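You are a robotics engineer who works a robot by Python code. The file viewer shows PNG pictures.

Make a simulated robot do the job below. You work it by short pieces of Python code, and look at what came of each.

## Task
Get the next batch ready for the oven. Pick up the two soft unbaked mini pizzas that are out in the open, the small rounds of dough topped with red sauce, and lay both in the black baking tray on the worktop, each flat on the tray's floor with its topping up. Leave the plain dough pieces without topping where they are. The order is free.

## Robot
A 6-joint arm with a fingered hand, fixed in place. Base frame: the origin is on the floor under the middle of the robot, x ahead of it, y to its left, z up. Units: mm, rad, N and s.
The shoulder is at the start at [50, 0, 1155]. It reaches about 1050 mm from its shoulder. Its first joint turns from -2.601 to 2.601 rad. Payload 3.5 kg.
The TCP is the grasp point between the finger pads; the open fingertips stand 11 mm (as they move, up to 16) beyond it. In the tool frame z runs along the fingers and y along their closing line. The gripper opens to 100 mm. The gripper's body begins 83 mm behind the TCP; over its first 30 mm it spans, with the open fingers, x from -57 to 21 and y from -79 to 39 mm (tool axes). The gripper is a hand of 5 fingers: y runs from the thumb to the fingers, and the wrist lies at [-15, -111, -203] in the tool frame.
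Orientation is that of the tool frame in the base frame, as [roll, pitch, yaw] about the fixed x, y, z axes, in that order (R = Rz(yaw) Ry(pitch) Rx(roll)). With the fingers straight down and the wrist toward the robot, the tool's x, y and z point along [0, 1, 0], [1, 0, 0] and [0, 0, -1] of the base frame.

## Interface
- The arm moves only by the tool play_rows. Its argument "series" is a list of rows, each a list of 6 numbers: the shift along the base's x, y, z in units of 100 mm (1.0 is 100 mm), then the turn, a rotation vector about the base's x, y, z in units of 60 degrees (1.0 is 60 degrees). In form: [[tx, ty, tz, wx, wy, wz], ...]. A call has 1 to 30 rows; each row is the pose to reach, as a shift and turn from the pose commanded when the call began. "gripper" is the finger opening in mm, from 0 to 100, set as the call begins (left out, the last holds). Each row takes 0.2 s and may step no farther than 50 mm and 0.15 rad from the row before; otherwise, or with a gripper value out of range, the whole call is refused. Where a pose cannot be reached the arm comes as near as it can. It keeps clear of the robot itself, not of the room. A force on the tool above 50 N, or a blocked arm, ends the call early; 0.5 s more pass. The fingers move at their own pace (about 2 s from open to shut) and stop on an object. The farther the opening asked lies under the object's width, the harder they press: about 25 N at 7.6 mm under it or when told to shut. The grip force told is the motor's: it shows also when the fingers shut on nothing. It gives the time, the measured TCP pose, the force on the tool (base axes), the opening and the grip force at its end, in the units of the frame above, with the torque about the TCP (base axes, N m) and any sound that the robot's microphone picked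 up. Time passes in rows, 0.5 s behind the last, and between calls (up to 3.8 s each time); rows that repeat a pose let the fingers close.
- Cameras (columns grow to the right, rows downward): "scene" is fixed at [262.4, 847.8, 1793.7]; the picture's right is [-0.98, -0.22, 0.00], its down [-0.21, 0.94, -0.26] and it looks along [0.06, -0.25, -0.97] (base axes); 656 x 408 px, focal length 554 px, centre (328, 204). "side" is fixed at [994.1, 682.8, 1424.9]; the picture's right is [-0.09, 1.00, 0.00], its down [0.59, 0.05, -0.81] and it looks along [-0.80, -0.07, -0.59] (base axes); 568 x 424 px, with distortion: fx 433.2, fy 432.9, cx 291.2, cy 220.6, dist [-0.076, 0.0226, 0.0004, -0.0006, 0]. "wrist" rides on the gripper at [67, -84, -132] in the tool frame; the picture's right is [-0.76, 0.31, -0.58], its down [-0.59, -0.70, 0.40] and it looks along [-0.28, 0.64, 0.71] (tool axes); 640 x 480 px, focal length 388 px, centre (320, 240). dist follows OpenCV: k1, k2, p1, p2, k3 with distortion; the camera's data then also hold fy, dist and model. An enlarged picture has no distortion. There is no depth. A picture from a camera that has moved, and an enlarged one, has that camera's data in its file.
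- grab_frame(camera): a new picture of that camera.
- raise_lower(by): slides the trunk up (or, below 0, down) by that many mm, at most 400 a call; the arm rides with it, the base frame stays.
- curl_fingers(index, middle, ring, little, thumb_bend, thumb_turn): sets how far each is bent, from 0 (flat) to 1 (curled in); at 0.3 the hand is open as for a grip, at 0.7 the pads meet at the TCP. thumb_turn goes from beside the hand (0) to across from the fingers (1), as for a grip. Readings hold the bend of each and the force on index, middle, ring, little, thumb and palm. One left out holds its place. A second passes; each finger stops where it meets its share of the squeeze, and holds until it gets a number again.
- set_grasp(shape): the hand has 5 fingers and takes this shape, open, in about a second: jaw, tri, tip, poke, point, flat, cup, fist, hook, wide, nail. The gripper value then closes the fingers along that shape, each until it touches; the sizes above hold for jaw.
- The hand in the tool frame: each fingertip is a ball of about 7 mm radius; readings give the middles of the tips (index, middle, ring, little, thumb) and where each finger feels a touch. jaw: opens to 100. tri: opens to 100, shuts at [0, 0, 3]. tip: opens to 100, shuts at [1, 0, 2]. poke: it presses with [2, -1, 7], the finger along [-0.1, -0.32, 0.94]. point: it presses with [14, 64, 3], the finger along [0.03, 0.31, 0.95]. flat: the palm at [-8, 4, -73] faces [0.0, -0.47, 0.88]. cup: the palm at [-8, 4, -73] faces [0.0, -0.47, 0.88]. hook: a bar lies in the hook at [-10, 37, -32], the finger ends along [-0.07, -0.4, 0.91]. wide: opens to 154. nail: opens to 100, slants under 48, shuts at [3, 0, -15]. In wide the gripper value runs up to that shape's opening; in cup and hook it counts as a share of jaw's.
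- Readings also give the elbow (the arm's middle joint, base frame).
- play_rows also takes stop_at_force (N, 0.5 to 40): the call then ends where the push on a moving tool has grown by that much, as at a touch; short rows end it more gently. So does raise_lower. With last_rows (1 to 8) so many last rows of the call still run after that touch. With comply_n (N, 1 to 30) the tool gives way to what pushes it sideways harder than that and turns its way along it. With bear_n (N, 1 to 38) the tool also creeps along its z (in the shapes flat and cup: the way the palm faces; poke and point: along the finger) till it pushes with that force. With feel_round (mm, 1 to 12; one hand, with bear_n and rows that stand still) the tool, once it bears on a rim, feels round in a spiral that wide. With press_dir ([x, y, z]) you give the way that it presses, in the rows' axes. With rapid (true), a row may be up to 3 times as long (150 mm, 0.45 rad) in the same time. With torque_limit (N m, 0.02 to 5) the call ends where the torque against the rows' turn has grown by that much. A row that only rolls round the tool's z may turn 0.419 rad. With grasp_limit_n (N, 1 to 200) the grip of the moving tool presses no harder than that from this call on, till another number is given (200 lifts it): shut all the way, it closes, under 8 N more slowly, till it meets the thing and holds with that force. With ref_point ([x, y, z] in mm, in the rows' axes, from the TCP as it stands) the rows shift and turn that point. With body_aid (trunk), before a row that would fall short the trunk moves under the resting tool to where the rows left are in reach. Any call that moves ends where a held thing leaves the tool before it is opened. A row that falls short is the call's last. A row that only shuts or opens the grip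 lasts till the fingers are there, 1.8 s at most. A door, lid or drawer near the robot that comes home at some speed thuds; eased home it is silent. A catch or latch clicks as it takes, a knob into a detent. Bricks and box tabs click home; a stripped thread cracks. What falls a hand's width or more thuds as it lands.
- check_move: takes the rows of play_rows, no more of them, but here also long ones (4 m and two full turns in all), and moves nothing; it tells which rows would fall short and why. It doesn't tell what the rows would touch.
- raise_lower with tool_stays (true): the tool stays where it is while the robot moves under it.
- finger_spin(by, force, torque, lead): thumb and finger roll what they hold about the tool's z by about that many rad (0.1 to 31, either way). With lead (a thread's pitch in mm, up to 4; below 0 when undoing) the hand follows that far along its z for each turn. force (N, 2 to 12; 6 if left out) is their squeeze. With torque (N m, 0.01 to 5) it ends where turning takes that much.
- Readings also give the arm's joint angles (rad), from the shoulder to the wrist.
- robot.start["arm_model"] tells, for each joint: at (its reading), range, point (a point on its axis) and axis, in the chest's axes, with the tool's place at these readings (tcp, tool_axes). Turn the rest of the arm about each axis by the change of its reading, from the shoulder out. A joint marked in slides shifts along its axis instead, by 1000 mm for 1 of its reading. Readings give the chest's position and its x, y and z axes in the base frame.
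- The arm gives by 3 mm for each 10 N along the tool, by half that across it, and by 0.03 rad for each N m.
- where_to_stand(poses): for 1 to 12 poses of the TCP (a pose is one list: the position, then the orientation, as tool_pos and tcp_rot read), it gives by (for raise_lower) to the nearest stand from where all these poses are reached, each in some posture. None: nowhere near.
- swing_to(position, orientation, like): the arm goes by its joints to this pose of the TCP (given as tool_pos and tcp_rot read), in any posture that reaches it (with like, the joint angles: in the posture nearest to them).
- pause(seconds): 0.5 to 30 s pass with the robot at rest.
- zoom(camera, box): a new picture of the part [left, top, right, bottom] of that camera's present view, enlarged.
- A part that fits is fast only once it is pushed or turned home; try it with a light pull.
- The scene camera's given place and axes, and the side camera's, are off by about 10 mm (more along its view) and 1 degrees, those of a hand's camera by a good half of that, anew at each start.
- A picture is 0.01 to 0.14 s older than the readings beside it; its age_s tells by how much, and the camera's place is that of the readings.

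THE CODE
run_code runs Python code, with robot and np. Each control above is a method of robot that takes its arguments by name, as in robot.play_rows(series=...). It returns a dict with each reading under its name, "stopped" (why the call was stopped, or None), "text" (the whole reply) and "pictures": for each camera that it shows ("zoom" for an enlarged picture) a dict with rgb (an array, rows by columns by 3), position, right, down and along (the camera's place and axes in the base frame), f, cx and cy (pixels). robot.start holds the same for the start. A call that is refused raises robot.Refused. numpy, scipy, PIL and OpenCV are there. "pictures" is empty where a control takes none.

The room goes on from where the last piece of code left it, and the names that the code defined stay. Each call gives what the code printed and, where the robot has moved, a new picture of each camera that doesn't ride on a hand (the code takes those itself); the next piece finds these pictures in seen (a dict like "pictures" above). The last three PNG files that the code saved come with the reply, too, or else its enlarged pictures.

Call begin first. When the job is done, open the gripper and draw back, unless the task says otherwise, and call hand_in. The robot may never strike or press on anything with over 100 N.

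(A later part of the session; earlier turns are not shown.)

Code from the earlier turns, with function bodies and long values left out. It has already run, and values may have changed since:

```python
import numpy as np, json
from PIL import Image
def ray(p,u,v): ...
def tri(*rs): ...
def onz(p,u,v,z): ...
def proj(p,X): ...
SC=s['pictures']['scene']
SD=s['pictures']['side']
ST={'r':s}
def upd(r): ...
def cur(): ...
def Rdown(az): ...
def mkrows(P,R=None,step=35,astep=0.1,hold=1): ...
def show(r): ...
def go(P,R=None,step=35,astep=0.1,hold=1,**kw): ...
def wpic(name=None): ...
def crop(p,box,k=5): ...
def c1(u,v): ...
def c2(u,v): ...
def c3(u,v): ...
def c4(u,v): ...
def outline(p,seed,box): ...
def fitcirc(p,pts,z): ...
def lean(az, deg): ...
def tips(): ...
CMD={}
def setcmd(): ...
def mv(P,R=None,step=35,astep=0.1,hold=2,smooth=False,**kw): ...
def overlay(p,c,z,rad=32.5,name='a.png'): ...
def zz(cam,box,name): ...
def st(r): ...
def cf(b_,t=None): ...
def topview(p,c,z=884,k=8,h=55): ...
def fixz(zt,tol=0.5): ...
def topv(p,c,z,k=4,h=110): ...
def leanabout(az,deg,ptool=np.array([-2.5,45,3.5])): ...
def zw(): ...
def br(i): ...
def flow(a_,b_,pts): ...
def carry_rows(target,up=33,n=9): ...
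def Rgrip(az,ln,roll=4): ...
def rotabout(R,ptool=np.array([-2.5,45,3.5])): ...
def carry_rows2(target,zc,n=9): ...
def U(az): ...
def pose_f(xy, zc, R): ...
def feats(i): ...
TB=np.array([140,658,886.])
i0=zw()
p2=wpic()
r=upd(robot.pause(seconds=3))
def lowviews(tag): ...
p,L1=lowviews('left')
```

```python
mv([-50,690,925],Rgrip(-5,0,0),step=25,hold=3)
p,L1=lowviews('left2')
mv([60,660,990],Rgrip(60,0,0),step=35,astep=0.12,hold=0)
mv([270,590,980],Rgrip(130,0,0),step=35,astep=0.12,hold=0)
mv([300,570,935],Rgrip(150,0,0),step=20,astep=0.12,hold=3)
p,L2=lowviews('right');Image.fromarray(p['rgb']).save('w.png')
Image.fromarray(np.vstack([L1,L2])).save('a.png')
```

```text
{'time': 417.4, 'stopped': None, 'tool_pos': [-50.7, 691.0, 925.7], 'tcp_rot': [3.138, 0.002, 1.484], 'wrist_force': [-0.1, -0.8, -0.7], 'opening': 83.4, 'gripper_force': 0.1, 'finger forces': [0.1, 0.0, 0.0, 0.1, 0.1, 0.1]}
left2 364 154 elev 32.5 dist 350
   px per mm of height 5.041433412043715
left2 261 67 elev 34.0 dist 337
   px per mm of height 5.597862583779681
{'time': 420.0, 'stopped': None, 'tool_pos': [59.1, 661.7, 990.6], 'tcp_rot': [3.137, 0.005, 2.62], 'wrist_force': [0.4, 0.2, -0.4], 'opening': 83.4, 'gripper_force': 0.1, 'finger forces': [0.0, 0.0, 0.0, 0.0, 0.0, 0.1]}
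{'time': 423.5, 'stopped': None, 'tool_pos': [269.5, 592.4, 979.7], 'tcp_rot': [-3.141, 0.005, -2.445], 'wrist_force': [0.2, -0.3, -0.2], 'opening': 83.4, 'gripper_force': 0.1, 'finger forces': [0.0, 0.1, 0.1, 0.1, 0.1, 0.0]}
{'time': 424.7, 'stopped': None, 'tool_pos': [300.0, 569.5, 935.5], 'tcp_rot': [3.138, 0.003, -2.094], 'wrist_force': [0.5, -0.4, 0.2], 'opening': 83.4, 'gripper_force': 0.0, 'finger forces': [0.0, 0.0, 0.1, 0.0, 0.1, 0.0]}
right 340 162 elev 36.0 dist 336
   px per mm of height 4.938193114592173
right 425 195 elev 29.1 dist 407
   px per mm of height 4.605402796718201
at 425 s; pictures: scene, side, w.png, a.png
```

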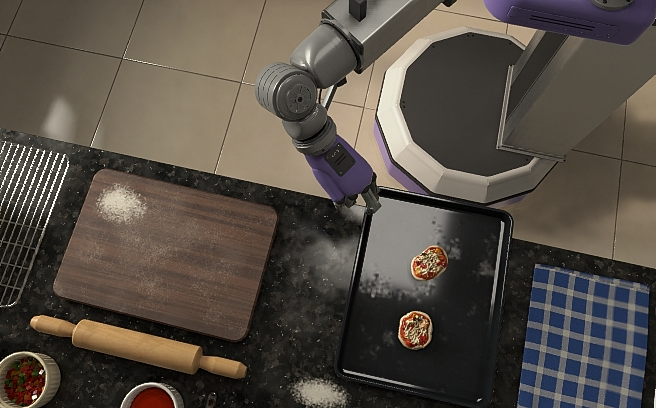

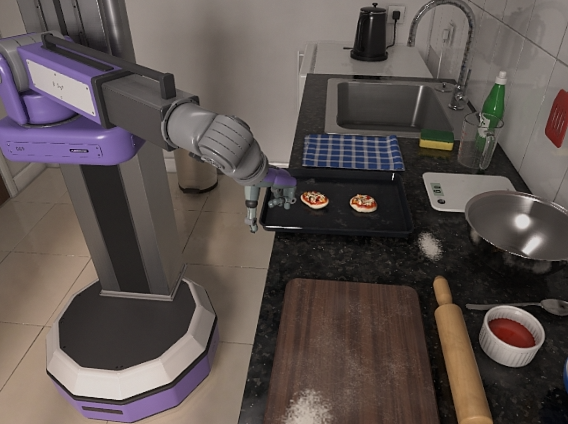

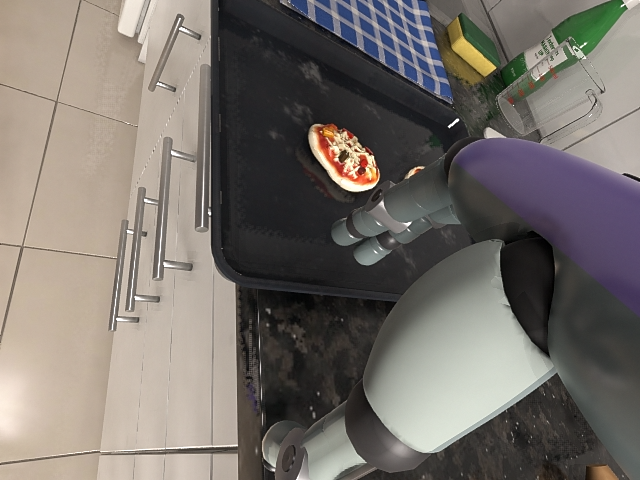

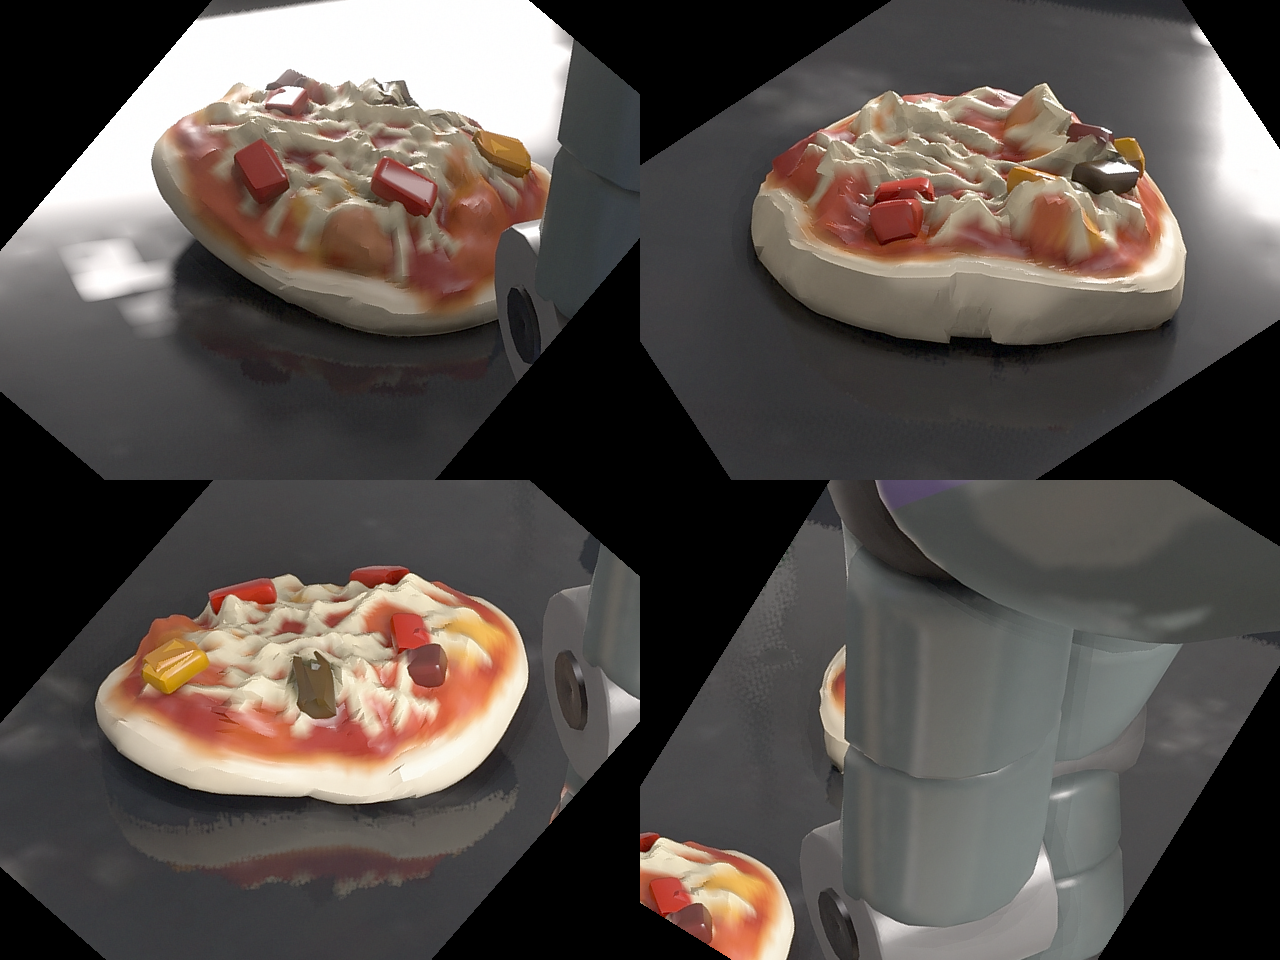

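```python
r=upd(robot.curl_fingers(index=0.42,middle=0.42,ring=0.44,little=0.9,thumb_bend=0.3,thumb_turn=0.98));print(r['fingertips'])
t=np.array(r['fingertips']);MID=t[1].copy()
RP=Rgrip(142,0,-5)
print('levels',[round(float(RP.apply(x)[2]),1) for x in t])
FLOOR=863.0
def pose_m(xy,hb,R):  # middle finger tip over xy, its underside hb above the tray floor
    return np.array([xy[0],xy[1],FLOOR+hb+7.3])-R.apply(MID)
CBt=np.array([145,659.5,0])
def pat(xy,hb,R,hold=8,up=32):
    mv(pose_m(xy,up,R),R,step=20,hold=1)
    r=mv(pose_m(xy,hb,R),step=3,hold=hold,stop_at_force=7);print('   ',r.get('mean force'),(tips()[:,2]-7.3-FLOOR).round(1))
    im=br(wpic()['rgb'])
    mv(pose_m(xy,up,R),step=8,hold=0)
    return im
mv(pose_m(CBt+U(52)*9,60,RP),RP,step=30,hold=1);print(tips())
im=pat(CBt+U(52)*9,10,RP)
Image.fromarray(im).save('w.png')
mv([300,570,960],Rgrip(150,0,0),step=30,hold=0)
mv([300,570,935],step=20,hold=3)
p,L2=lowviews('right');Image.fromarray(L2[:,:640]).save('a.png')
zz('side',[295,175,385,235],'b.png');
```

```text
[[5.6, 42.8, 3.1], [-10.9, 42.1, 3.9], [-26.1, 8.3, -11.4], [-31.1, -19.8, -39.4], [1.9, -58.7, 3.7]]
levels [-2.6, -4.8, 9.1, 36.5, -3.5]
{'time': 427.6, 'stopped': None, 'tool_pos': [177.2, 633.0, 933.9], 'tcp_rot': [-3.137, -0.088, -2.232], 'wrist_force': [-0.1, -0.3, 0.6], 'opening': 85.9, 'gripper_force': 0.0, 'finger forces': [0.0, 0.0, 0.0, 0.1, 0.0, 0.0]}
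[[139.83 654.64 931.11]
 [150.43 667.13 928.86]
 [162.98 679.86 931.02]
 [211.38 648.7  966.37]
 [221.74 594.3  931.84]]
{'time': 428.4, 'stopped': None, 'tool_pos': [177.9, 631.0, 906.7], 'tcp_rot': [-3.139, -0.088, -2.232], 'wrist_force': [-0.5, 0.9, -0.2], 'opening': 85.9, 'gripper_force': 0.1, 'finger forces': [0.1, 0.1, 0.1, 0.1, 0.0, 0.0]}
{'time': 431.8, 'stopped': None, 'tool_pos': [175.5, 633.7, 885.8], 'tcp_rot': [-3.141, -0.087, -2.232], 'wrist_force': [-0.6, -0.1, 2.0], 'opening': 85.9, 'gripper_force': 0.0, 'finger forces': [0.1, 0.0, 0.0, 0.0, 0.0, 0.0]}
    [0.06, 0.17, 2.47] [12.9 10.6 12.8 47.9 13.2]
{'time': 432.8, 'stopped': None, 'tool_pos': [177.0, 631.8, 908.2], 'tcp_rot': [-3.139, -0.085, -2.232], 'wrist_force': [-0.2, 0.3, -1.1], 'opening': 85.9, 'gripper_force': 0.2, 'finger forces': [0.1, 0.0, 0.0, 0.0, 0.1, 0.0]}
{'time': 434.2, 'stopped': None, 'tool_pos': [301.8, 569.6, 959.6], 'tcp_rot': [3.133, 0.004, -2.098], 'wrist_force': [-0.9, 0.1, 0.5], 'opening': 85.9, 'gripper_force': 0.0, 'finger forces': [0.0, 0.1, 0.1, 0.0, 0.0, 0.0]}
{'time': 435.3, 'stopped': None, 'tool_pos': [300.7, 570.1, 935.2], 'tcp_rot': [3.138, 0.003, -2.096], 'wrist_force': [-0.7, -0.6, 0.0], 'opening': 85.9, 'gripper_force': 0.1, 'finger forces': [0.0, 0.1, 0.0, 0.0, 0.0, 0.1]}
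right 338 161 elev 36.1 dist 336
   px per mm of height 4.934468071334988
right 424 194 elev 29.2 dist 406
   px per mm of height 4.601876971318348
at 435 s; pictures: scene, side, w.png, a.png, b.png
```

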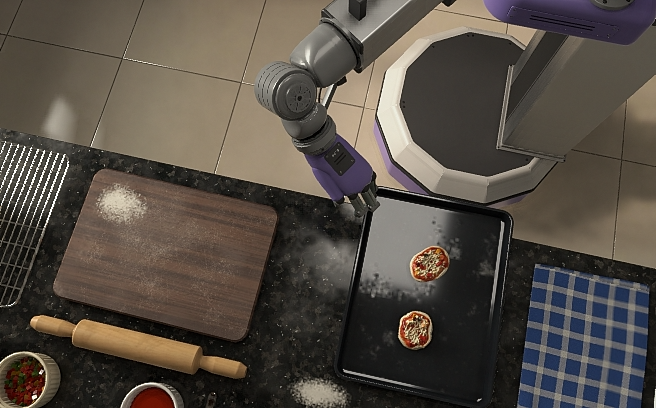

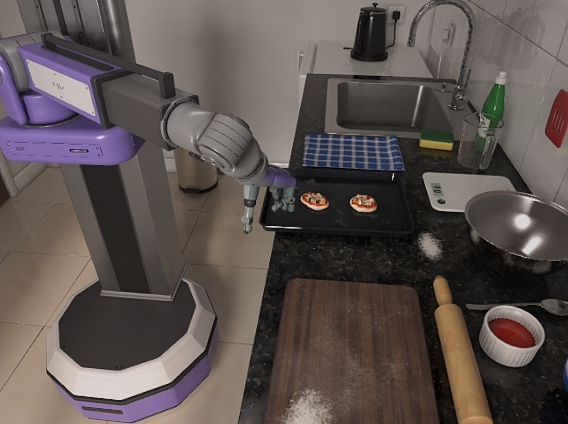

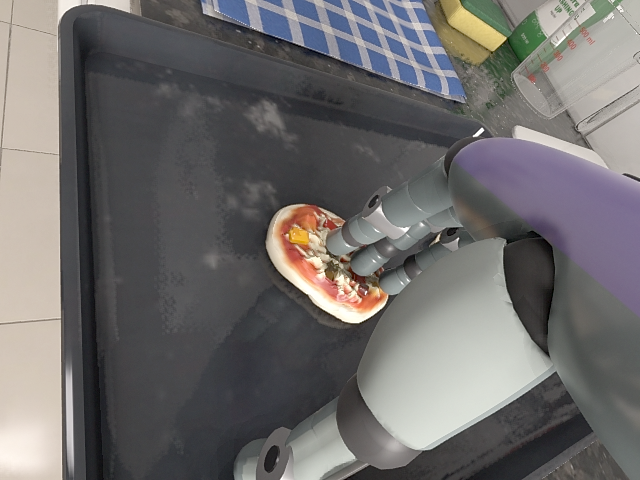

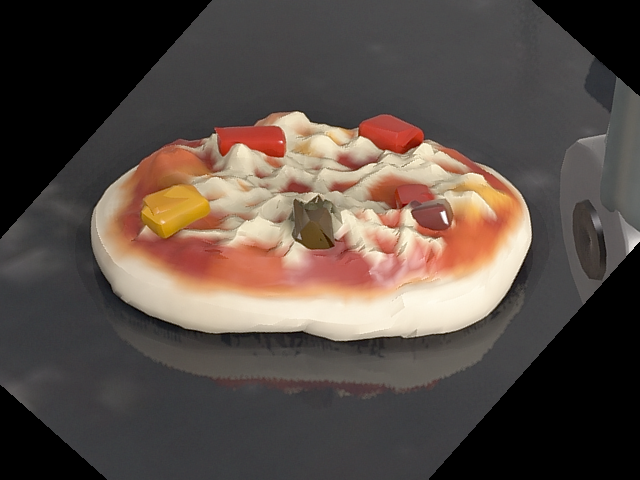

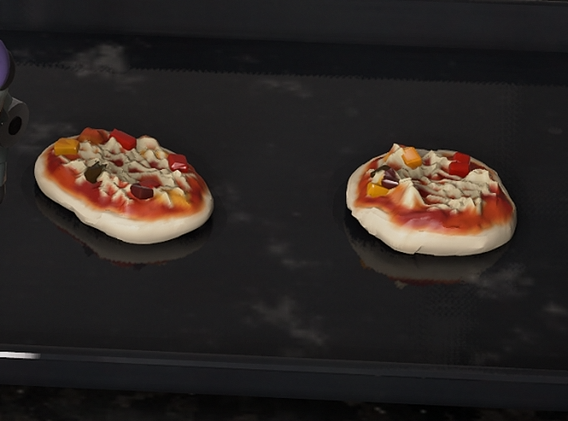

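```python
mv(pose_m(CBt-U(52)*9,70,RP),RP,step=30,hold=1)
pat(CBt-U(52)*9,10.5,RP)
mv([145,657,950],Rgrip(138,0,0),step=15,hold=3)
pB=wpic()
# pizza A: row of tips along y
CAt=np.array([149.5,769.5,0]);RA=Rgrip(175,0,-5)
P=pose_m(CAt+U(85)*-6,60,RA);print(robot.check_move(series=mkrows(P,RA))['text'])
Image.fromarray(topv(pB,[140,660],869,k=7,h=60)).save('a.png')
```

```text
{'time': 436.9, 'stopped': None, 'tool_pos': [165.7, 615.4, 945.2], 'tcp_rot': [3.139, -0.083, -2.236], 'wrist_force': [0.1, -0.7, 0.2], 'opening': 85.9, 'gripper_force': 0.1, 'finger forces': [0.0, 0.0, 0.0, 0.1, 0.0, 0.0]}
{'time': 437.9, 'stopped': None, 'tool_pos': [163.6, 616.8, 906.7], 'tcp_rot': [3.139, -0.083, -2.236], 'wrist_force': [-0.7, -1.0, -0.5], 'opening': 85.9, 'gripper_force': 0.1, 'finger forces': [0.0, 0.1, 0.1, 0.0, 0.1, 0.0]}
{'time': 441.3, 'stopped': None, 'tool_pos': [166.1, 618.7, 885.4], 'tcp_rot': [3.135, -0.085, -2.234], 'wrist_force': [0.3, -0.2, 0.8], 'opening': 85.9, 'gripper_force': 0.0, 'finger forces': [0.0, 0.0, 0.0, 0.1, 0.0, 0.0]}
    [0.04, -0.13, 2.09] [12.8 10.7 12.8 47.5 12.4]
{'time': 442.3, 'stopped': None, 'tool_pos': [165.7, 617.8, 908.9], 'tcp_rot': [3.141, -0.085, -2.236], 'wrist_force': [0.6, 0.1, -0.4], 'opening': 85.9, 'gripper_force': 0.1, 'finger forces': [0.0, 0.1, 0.0, 0.0, 0.0, 0.0]}
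{'time': 444.0, 'stopped': None, 'tool_pos': [144.5, 657.0, 948.6], 'tcp_rot': [3.14, 0.0, -2.299], 'wrist_force': [0.5, 0.0, -0.1], 'opening': 85.9, 'gripper_force': 0.2, 'finger forces': [0.0, 0.1, 0.1, 0.1, 0.0, 0.0]}
would fall short: row 5, 6, 7, 8 (row 5: the arm would meet the robot's body; short by 10.0 mm and 0.07 rad; the last pose is in reach with the trunk moved by 50.0 mm; with body_aid the robot looks for a place from which the rows are in reach)
fingertips at the last pose, as now bent (base frame): [[148.0, 747.0, 934.0], [148.0, 764.0, 932.0], [153.0, 781.0, 934.0], [211.0, 782.0, 969.0], [249.0, 741.0, 934.0]]
at 444 s; pictures: scene, side, a.png
```

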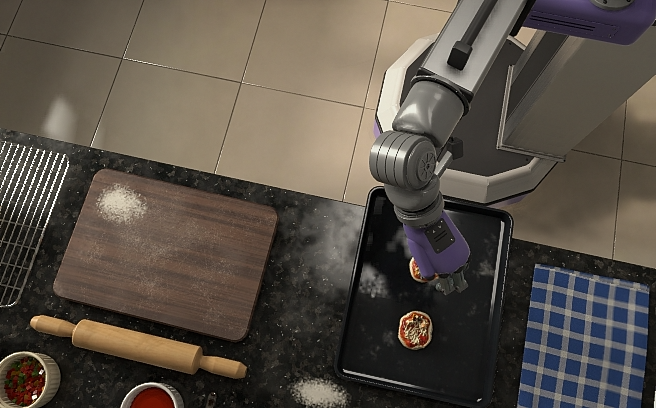

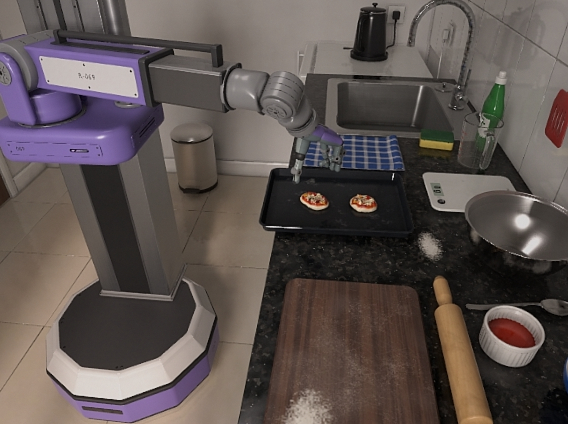

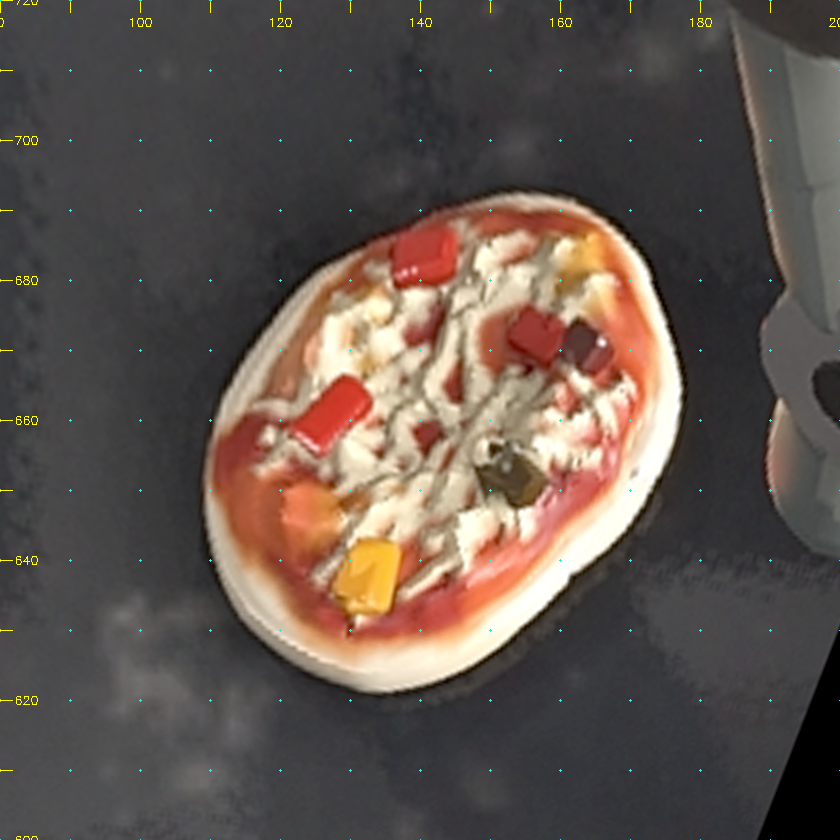

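```python
r=upd(robot.curl_fingers(index=0.31,middle=0.31,ring=0.93,little=0.95,thumb_bend=0.31,thumb_turn=0.98))
CBt=np.array([143.3,657.0,0]);R=Rgrip(51,0,0)
mv([CBt[0],CBt[1],935],R,step=15,astep=0.13,hold=1)
mv([CBt[0],CBt[1],895],R,step=12,hold=2);print(tips())
r=mv([CBt[0],CBt[1],877],step=2.5,hold=2,stop_at_force=2.5);print(tips())
if cur()[0][2]<875.8: mv(CMD['p']+[0,0,1],step=2,hold=2)
i0=wpic()['rgb']
r=cf(0.45);r=upd(robot.pause(seconds=1.5));st(r)
i1=wpic()['rgb']
r=cf(0.31)
mv([CBt[0],CBt[1],945],step=14,hold=3)
p=wpic();Image.fromarray(topv(p,[140,660],869,k=7,h=60)).save('a.png')
Image.fromarray(np.hstack([br(i0),br(i1)])).save('w.png')
zz('side',[295,175,385,235],'b.png');
```

```text
{'time': 448.1, 'stopped': None, 'tool_pos': [143.4, 656.5, 935.0], 'tcp_rot': [3.135, -0.002, 2.458], 'wrist_force': [-0.8, -0.8, 0.1], 'opening': 96.2, 'gripper_force': 0.0, 'finger forces': [0.0, 0.0, 0.0, 0.0, 0.0, 0.1]}
{'time': 450.0, 'stopped': None, 'tool_pos': [142.1, 655.8, 893.1], 'tcp_rot': [3.139, 0.001, 2.462], 'wrist_force': [-0.6, -0.3, -0.3], 'opening': 96.2, 'gripper_force': 0.0, 'finger forces': [0.0, 0.1, 0.1, 0.0, 0.0, 0.1]}
[[172.45 701.47 893.44]
 [185.56 692.56 889.46]
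 [147.36 624.82 929.17]
 [153.41 620.54 939.58]
 [104.54 612.49 889.35]]
{'time': 452.2, 'stopped': None, 'tool_pos': [142.3, 658.5, 877.3], 'tcp_rot': [3.139, 0.001, 2.462], 'wrist_force': [-0.1, -0.3, -0.1], 'opening': 96.2, 'gripper_force': 0.1, 'finger forces': [0.0, 0.0, 0.1, 0.1, 0.1, 0.0]}
[[172.65 704.17 877.64]
 [185.76 695.26 873.66]
 [147.56 627.52 913.37]
 [153.61 623.24 923.78]
 [104.74 615.19 873.55]]
0.45 453.2 64.0 [0.45, 0.45, 0.93, 0.96, 0.43, 0.98] [[5.8, 39.2, 4.3], [-11.1, 38.7, 3.5]] [3.8, -40.1, 2.8] 0.1 [0.1, 0.0, 0.0, 0.1, 0.1, 0.1]
454.7 None z 877.4 op 63.9 gf 0.1 [0.0, 0.1, 0.0, 0.0, 0.1, 0.0] [-0.03, -0.07, -0.07] [[5.8, 39.2, 4.3], [-11.1, 38.7, 3.5]] [3.8, -40.1, 2.8]
0.31 455.6 96.5 [0.31, 0.31, 0.93, 0.96, 0.29, 0.96] [[6.2, 54.7, 0.1], [-10.9, 55.6, 3.9]] [2.9, -57.5, 2.8] 0.0 [0.1, 0.0, 0.1, 0.0, 0.0, 0.0]
{'time': 457.3, 'stopped': None, 'tool_pos': [141.6, 657.1, 945.1], 'tcp_rot': [3.139, 0.001, 2.462], 'wrist_force': [0.1, -0.5, -0.2], 'opening': 96.5, 'gripper_force': 0.1, 'finger forces': [0.1, 0.1, 0.0, 0.1, 0.0, 0.1]}
at 457 s; pictures: scene, side, a.png, w.png, b.png
```

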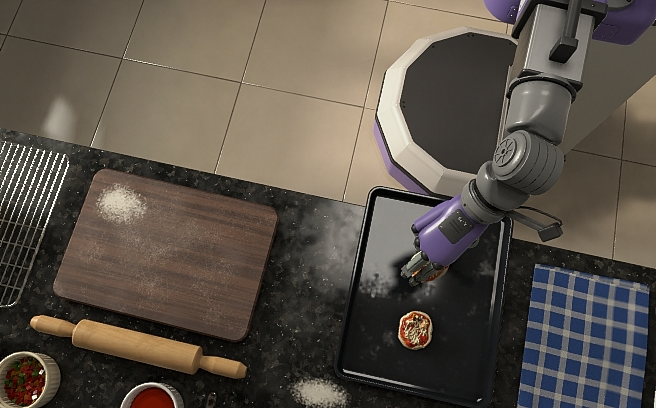

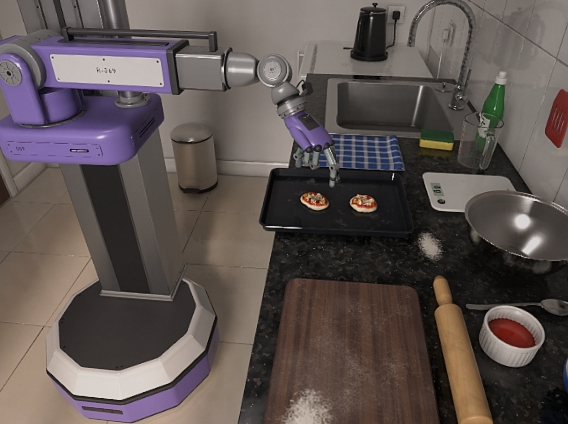

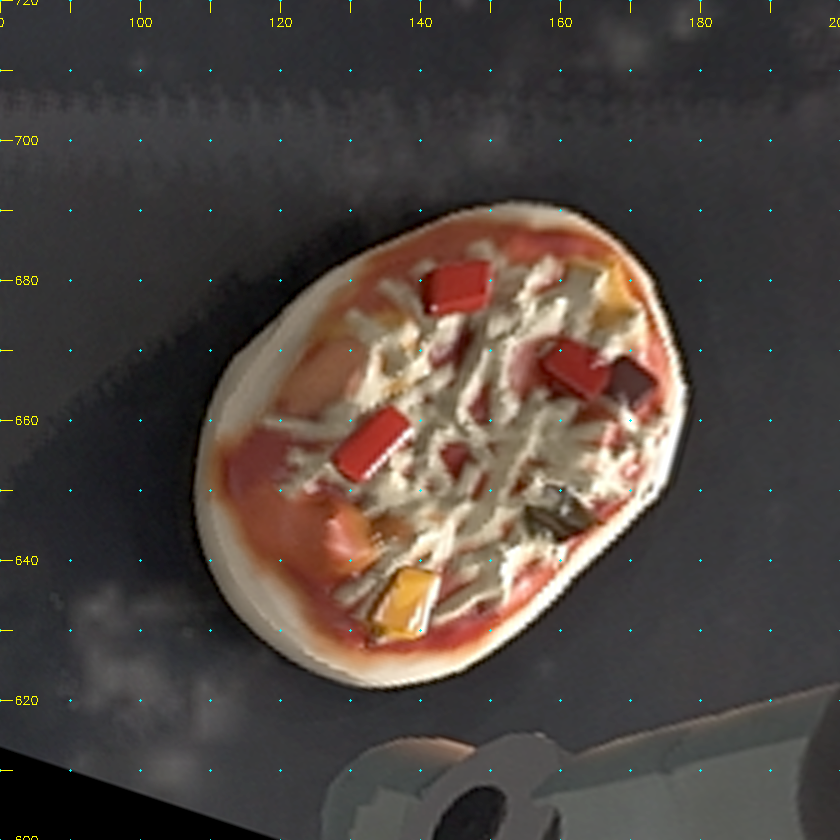

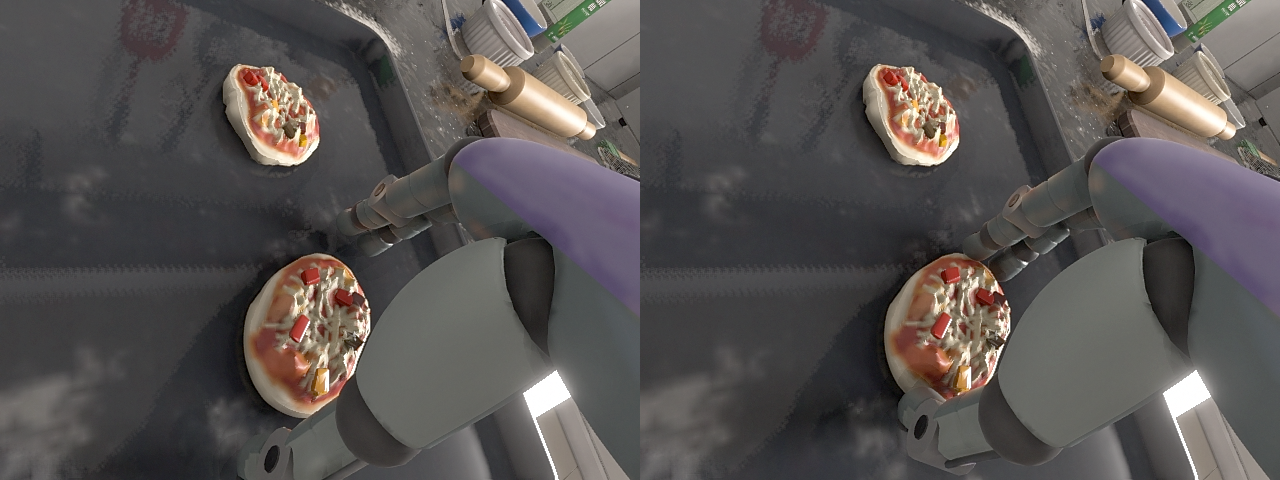

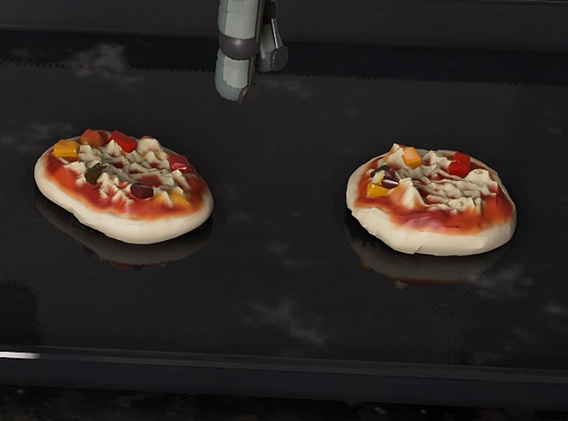

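```python
mv([CBt[0],CBt[1]-1,895],step=14,hold=1)
r=mv([CBt[0],CBt[1]-1,876.3],step=2.5,hold=2,stop_at_force=2.5);print(tips())
if cur()[0][2]<875.8: mv(CMD['p']+[0,0,1],step=2,hold=2)
r=cf(0.495);r=upd(robot.pause(seconds=1.5));st(r)
i1=wpic()['rgb']
r=cf(0.31)
mv([CBt[0],CBt[1],945],step=14,hold=3)
pB=wpic()
r=upd(robot.curl_fingers(index=0.42,middle=0.42,ring=0.44,little=0.9,thumb_bend=0.45,thumb_turn=0.98))
r=upd(robot.pause(seconds=1.0));print(r['fingertips']);MID=np.array(r['fingertips'][1])
RA=Rgrip(5,0,-5)
mv(pose_m(CAt+U(95)*-5,65,RA),RA,step=20,astep=0.12,hold=2);print(tips())
if ST['r']['fingertips'][2][1]>30:
    im=pat(CAt+U(95)*-5,10.5,RA)
    Image.fromarray(np.hstack([br(i1),im])).save('w.png')
mv([149,768,950],Rgrip(50,0,0),step=20,astep=0.12,hold=3)
pA=wpic()
Image.fromarray(np.hstack([topv(pB,[140,660],869,k=7,h=60),topv(pA,[150,770],869,k=7,h=60)])).save('a.png')
zz('side',[295,175,385,235],'b.png');
```

```text
{'time': 458.7, 'stopped': None, 'tool_pos': [143.1, 658.2, 893.2], 'tcp_rot': [3.139, 0.001, 2.462], 'wrist_force': [0.5, -0.1, -0.5], 'opening': 96.5, 'gripper_force': 0.1, 'finger forces': [0.0, 0.0, 0.1, 0.1, 0.0, 0.0]}
{'time': 460.9, 'stopped': None, 'tool_pos': [142.0, 656.9, 876.1], 'tcp_rot': [3.139, 0.001, 2.462], 'wrist_force': [0.1, 0.4, 0.2], 'opening': 96.5, 'gripper_force': 0.0, 'finger forces': [0.0, 0.0, 0.0, 0.1, 0.0, 0.1]}
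[[171.56 703.34 876.14]
 [185.43 693.3  872.36]
 [147.26 625.92 912.17]
 [153.31 621.64 922.58]
 [103.61 614.   873.15]]
0.495 462.2 54.9 [0.48, 0.48, 0.93, 0.96, 0.47, 0.98] [[6.6, 33.7, 3.9], [-10.7, 33.3, 4.7]] [3.1, -35.0, 2.5] 0.1 [0.0, 0.0, 0.0, 0.0, 0.0, 0.0]
463.7 None z 876.2 op 55.0 gf 0.0 [0.0, 0.0, 0.0, 0.0, 0.0, 0.0] [0.06, 0.04, 0.13] [[6.6, 33.7, 3.9], [-10.7, 33.3, 4.7]] [3.0, -35.8, 3.4]
0.31 464.8 96.7 [0.32, 0.31, 0.93, 0.96, 0.31, 0.96] [[6.3, 53.9, -0.4], [-10.7, 54.4, 3.9]] [2.4, -57.2, 3.2] 0.0 [0.1, 0.1, 0.0, 0.0, 0.0, 0.0]
{'time': 466.5, 'stopped': None, 'tool_pos': [141.5, 658.2, 944.6], 'tcp_rot': [3.139, 0.001, 2.462], 'wrist_force': [0.8, -0.2, 0.3], 'opening': 97.2, 'gripper_force': 0.2, 'finger forces': [0.1, 0.1, 0.0, 0.1, 0.0, 0.1]}
[[6.3, 42.5, 2.9], [-11.0, 42.4, 4.1], [-26.9, 40.0, -0.7], [-30.9, -17.8, -35.8], [3.0, -39.0, 3.0]]
{'time': 470.7, 'stopped': None, 'tool_pos': [108.4, 769.4, 938.7], 'tcp_rot': [3.141, -0.082, 1.657], 'wrist_force': [-1.2, -0.4, 0.2], 'opening': 66.7, 'gripper_force': 0.0, 'finger forces': [0.0, 0.0, 0.0, 0.1, 0.1, 0.0]}
[[150.18 779.55 936.35]
 [151.56 762.46 933.74]
 [150.56 746.07 937.22]
 [ 93.55 734.26 971.84]
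 [ 69.27 769.27 935.93]]
{'time': 471.5, 'stopped': None, 'tool_pos': [108.3, 772.0, 906.3], 'tcp_rot': [3.141, -0.082, 1.659], 'wrist_force': [0.0, -1.1, -0.2], 'opening': 66.7, 'gripper_force': 0.0, 'finger forces': [0.1, 0.0, 0.0, 0.0, 0.0, 0.0]}
{'time': 474.9, 'stopped': None, 'tool_pos': [106.0, 770.0, 886.3], 'tcp_rot': [3.14, -0.082, 1.659], 'wrist_force': [0.1, 0.5, 1.8], 'opening': 66.7, 'gripper_force': 0.1, 'finger forces': [0.0, 0.0, 0.1, 0.0, 0.0, 0.1]}
    [0.19, 0.03, 2.12] [13.7 12.5 14.6 49.1 13.2]
{'time': 476.0, 'stopped': None, 'tool_pos': [105.6, 771.5, 908.0], 'tcp_rot': [-3.14, -0.082, 1.659], 'wrist_force': [0.2, 0.5, 0.6], 'opening': 66.7, 'gripper_force': 0.0, 'finger forces': [0.0, 0.0, 0.0, 0.0, 0.0, 0.1]}
{'time': 478.1, 'stopped': None, 'tool_pos': [148.8, 769.0, 949.8], 'tcp_rot': [3.141, 0.002, 2.442], 'wrist_force': [0.2, -0.9, 0.6], 'opening': 66.7, 'gripper_force': 0.0, 'finger forces': [0.0, 0.0, 0.0, 0.0, 0.0, 0.0]}
at 478 s; pictures: scene, side, w.png, a.png, b.png
```

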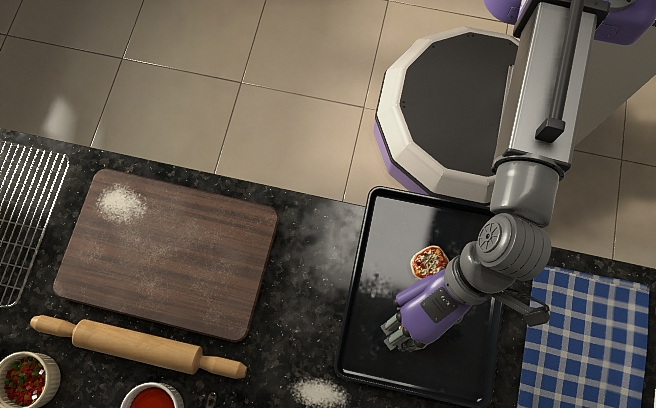

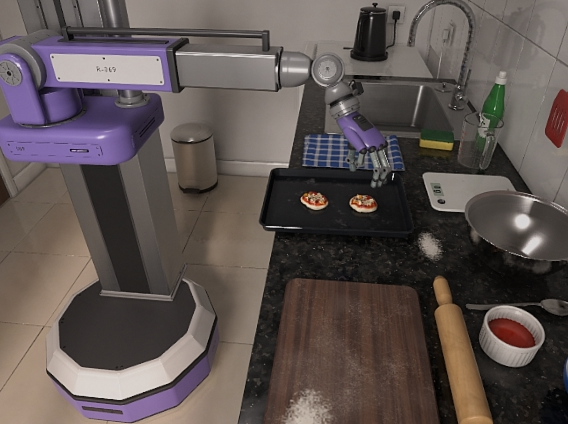

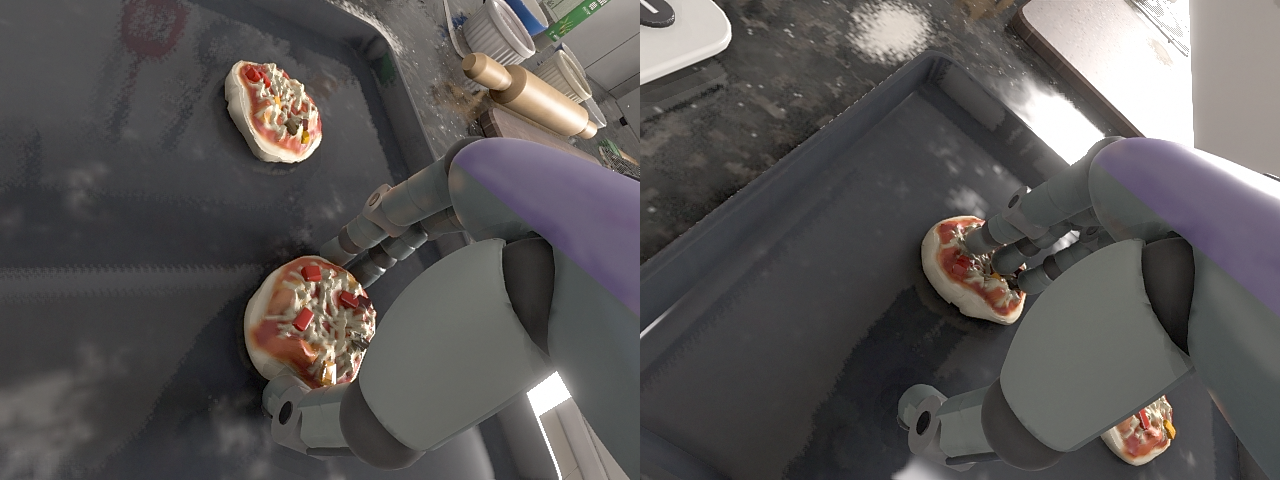

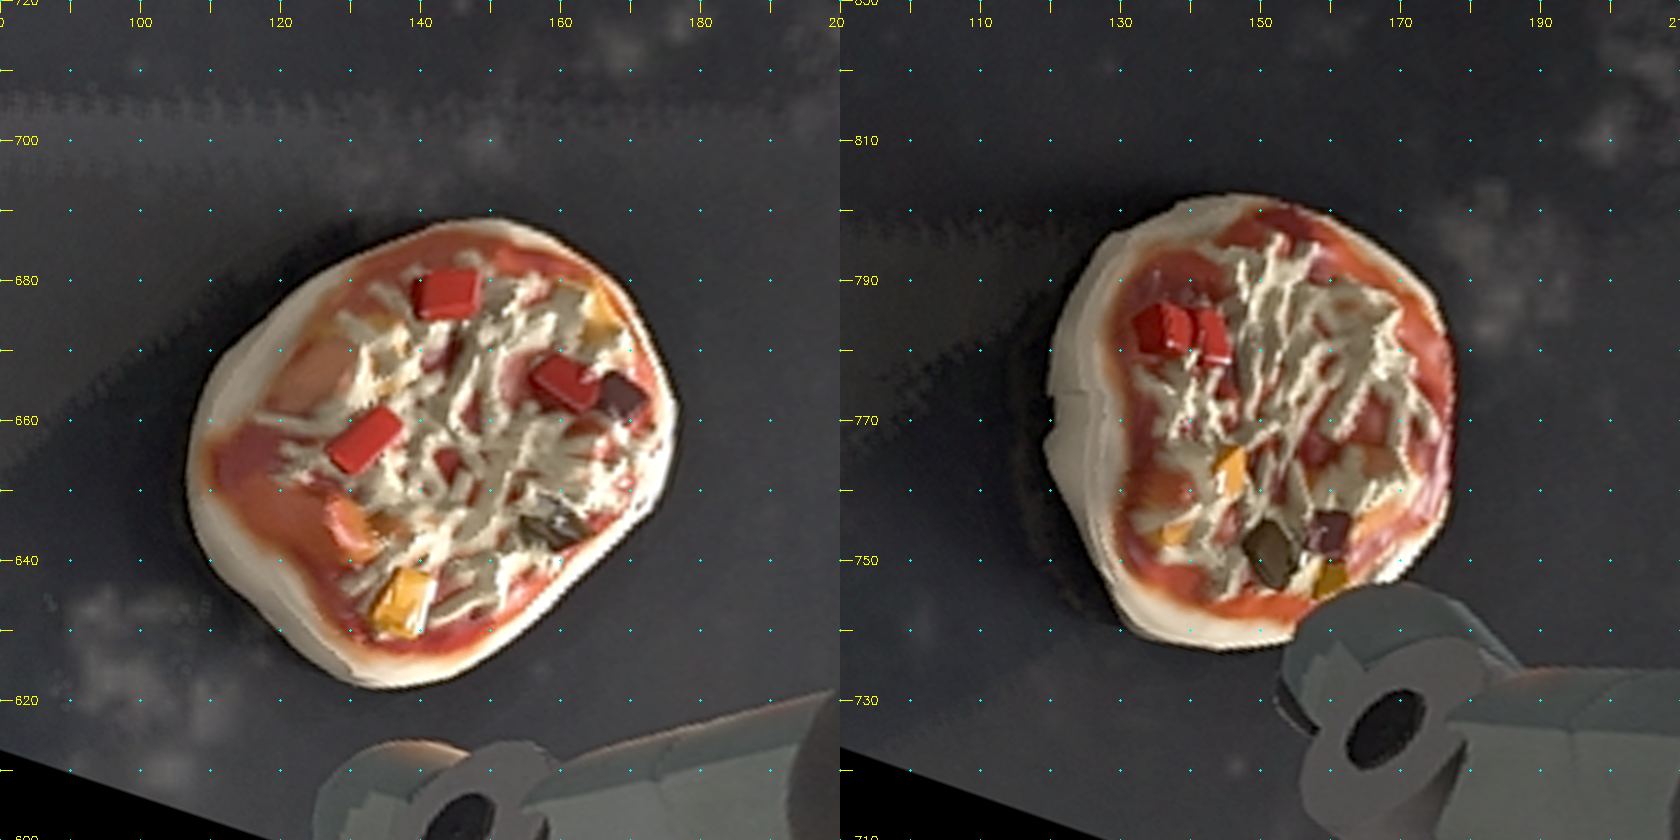

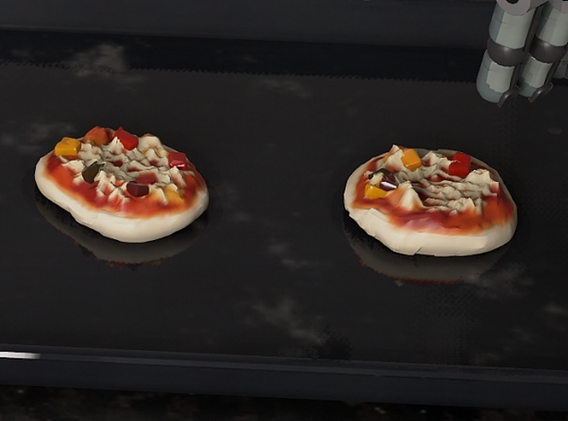

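```python
r=upd(robot.set_grasp(shape='tri'))
mv([40,710,985],Rgrip(20,0,0),step=35,astep=0.12,hold=0)
mv([-50,690,930],Rgrip(-8,0,0),step=25,hold=3)
p,L1=lowviews('left')
mv([60,660,990],Rgrip(60,0,0),step=35,astep=0.12,hold=0)
mv([270,590,980],Rgrip(115,0,0),step=35,astep=0.12,hold=0)
mv([290,575,940],Rgrip(128,0,0),step=20,astep=0.12,hold=3)
p,L2=lowviews('right')
Image.fromarray(np.vstack([L1,L2])).save('a.png')
```

```text
{'time': 480.4, 'stopped': None, 'tool_pos': [41.9, 710.2, 988.2], 'tcp_rot': [3.138, -0.007, 1.916], 'wrist_force': [-0.2, 0.4, 0.0], 'opening': 100.0, 'gripper_force': 0.0, 'finger forces': [0.1, 0.0, 0.0, 0.0, 0.0, 0.0]}
{'time': 482.1, 'stopped': None, 'tool_pos': [-50.3, 689.2, 931.3], 'tcp_rot': [3.14, 0.005, 1.428], 'wrist_force': [0.8, -0.7, -0.5], 'opening': 100.0, 'gripper_force': 0.0, 'finger forces': [0.1, 0.0, 0.0, 0.0, 0.0, 0.0]}
left 349 146 elev 33.7 dist 350
   px per mm of height 4.9621634996289865
left 241 61 elev 35.3 dist 337
   px per mm of height 5.58361050998359
{'time': 484.5, 'stopped': None, 'tool_pos': [59.6, 660.6, 990.3], 'tcp_rot': [3.135, 0.004, 2.618], 'wrist_force': [-0.5, 0.5, 0.2], 'opening': 100.0, 'gripper_force': 0.1, 'finger forces': [0.0, 0.0, 0.0, 0.0, 0.0, 0.1]}
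{'time': 486.6, 'stopped': None, 'tool_pos': [271.5, 590.0, 981.7], 'tcp_rot': [-3.14, -0.001, -2.706], 'wrist_force': [0.0, -0.5, -0.6], 'opening': 100.0, 'gripper_force': 0.1, 'finger forces': [0.0, 0.1, 0.0, 0.0, 0.0, 0.1]}
{'time': 487.9, 'stopped': None, 'tool_pos': [291.3, 575.6, 940.7], 'tcp_rot': [3.141, -0.002, -2.482], 'wrist_force': [-0.3, 0.1, 0.3], 'opening': 100.0, 'gripper_force': 0.0, 'finger forces': [0.0, 0.0, 0.1, 0.0, 0.0, 0.0]}
right 266 130 elev 40.4 dist 314
   px per mm of height 5.098688629803062
right 359 133 elev 31.5 dist 389
   px per mm of height 4.661974525722295
at 488 s; pictures: scene, side, a.png
```

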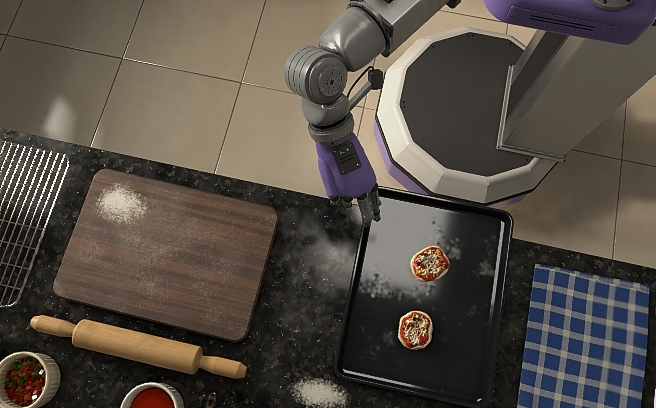

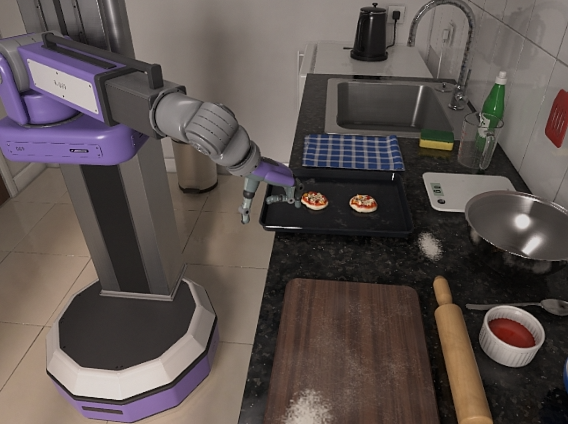

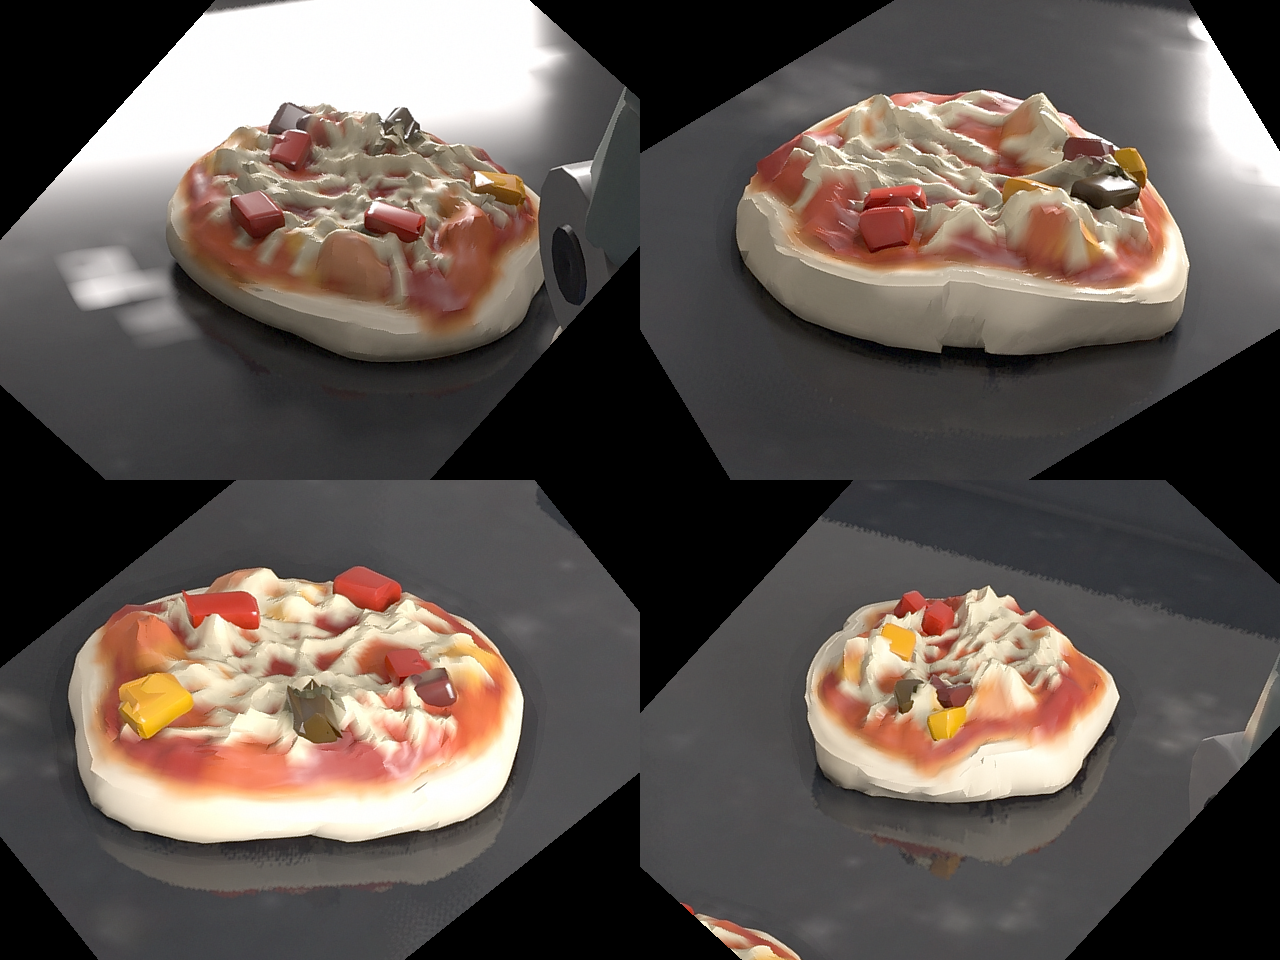

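```python
mv([290,570,1040],step=30,hold=0)
r=upd(robot.set_grasp(shape='jaw'))
mv([330,480,1070],Rgrip(50,0,0),step=30,astep=0.12,hold=3,gripper=100)
r=upd(robot.pause(seconds=3));show(r)
now=robot.grab_frame(camera='scene')['pictures']['scene']['rgb']
now2=robot.grab_frame(camera='side')['pictures']['side']['rgb']
d1=np.clip(np.abs(now.astype(int)-SC['rgb'].astype(int))*3,0,255).astype(np.uint8)
d2=np.clip(np.abs(now2.astype(int)-SD['rgb'].astype(int))*3,0,255).astype(np.uint8)
Image.fromarray(np.hstack([d1,d2[:408]])).save('a.png')
zz('scene',[325,175,525,408],'b.png');
```

```text
{'time': 489.3, 'stopped': None, 'tool_pos': [288.7, 571.0, 1041.5], 'tcp_rot': [-3.14, 0.0, -2.484], 'wrist_force': [0.3, -0.1, 0.3], 'opening': 100.0, 'gripper_force': 0.0, 'finger forces': [0.1, 0.0, 0.1, 0.0, 0.1, 0.0]}
{'time': 492.2, 'stopped': None, 'tool_pos': [317.6, 510.0, 1060.8], 'tcp_rot': [3.138, -0.007, 2.881], 'wrist_force': [0.0, 0.1, -0.4], 'opening': 100.0, 'gripper_force': 0.1, 'finger forces': [0.1, 0.0, 0.0, 0.0, 0.0, 0.0]}
{'time': 495.2, 'stopped': None, 'tool_pos': [317.5, 510.2, 1060.7], 'tcp_rot': [-3.141, -0.002, 2.888], 'wrist_force': [-0.5, 0.7, 0.0], 'opening': 100.0, 'gripper_force': 0.1, 'finger forces': [0.0, 0.0, 0.0, 0.1, 0.0, 0.1]}
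at 495 s; pictures: scene, side, a.png, b.png
```

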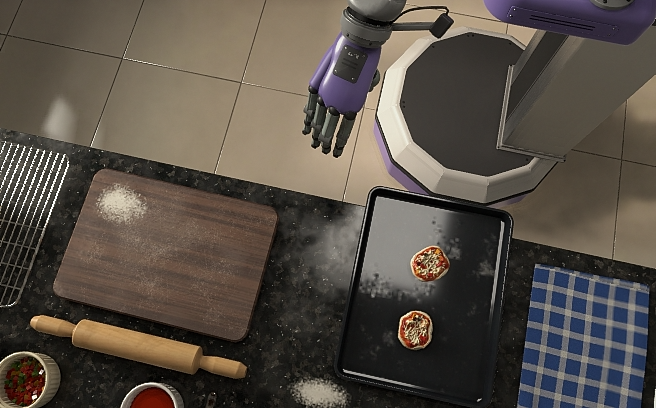

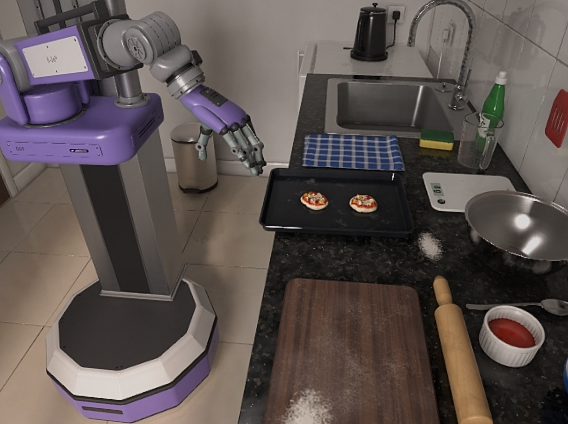

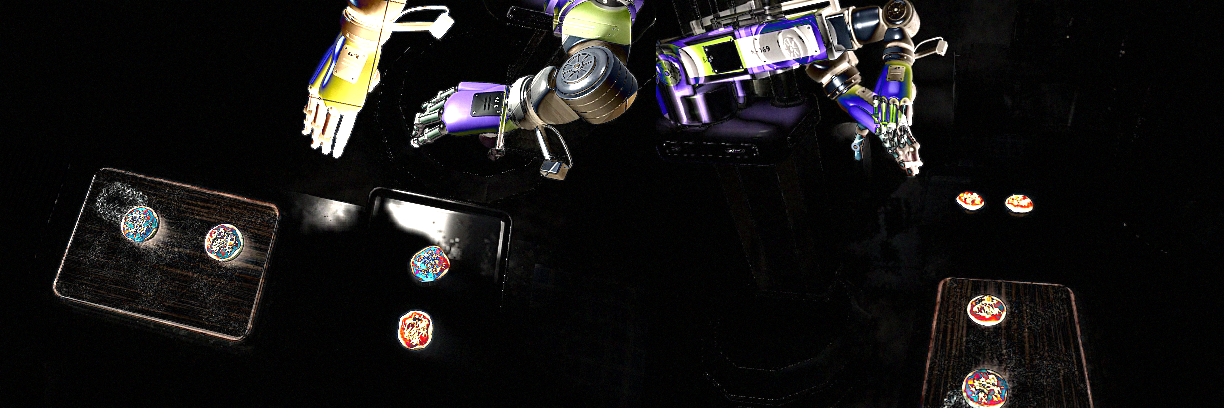

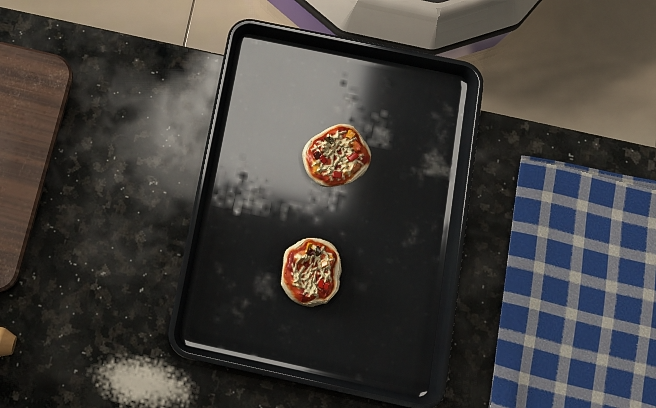

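Request:
hand_in()

```text
Handed in.
```

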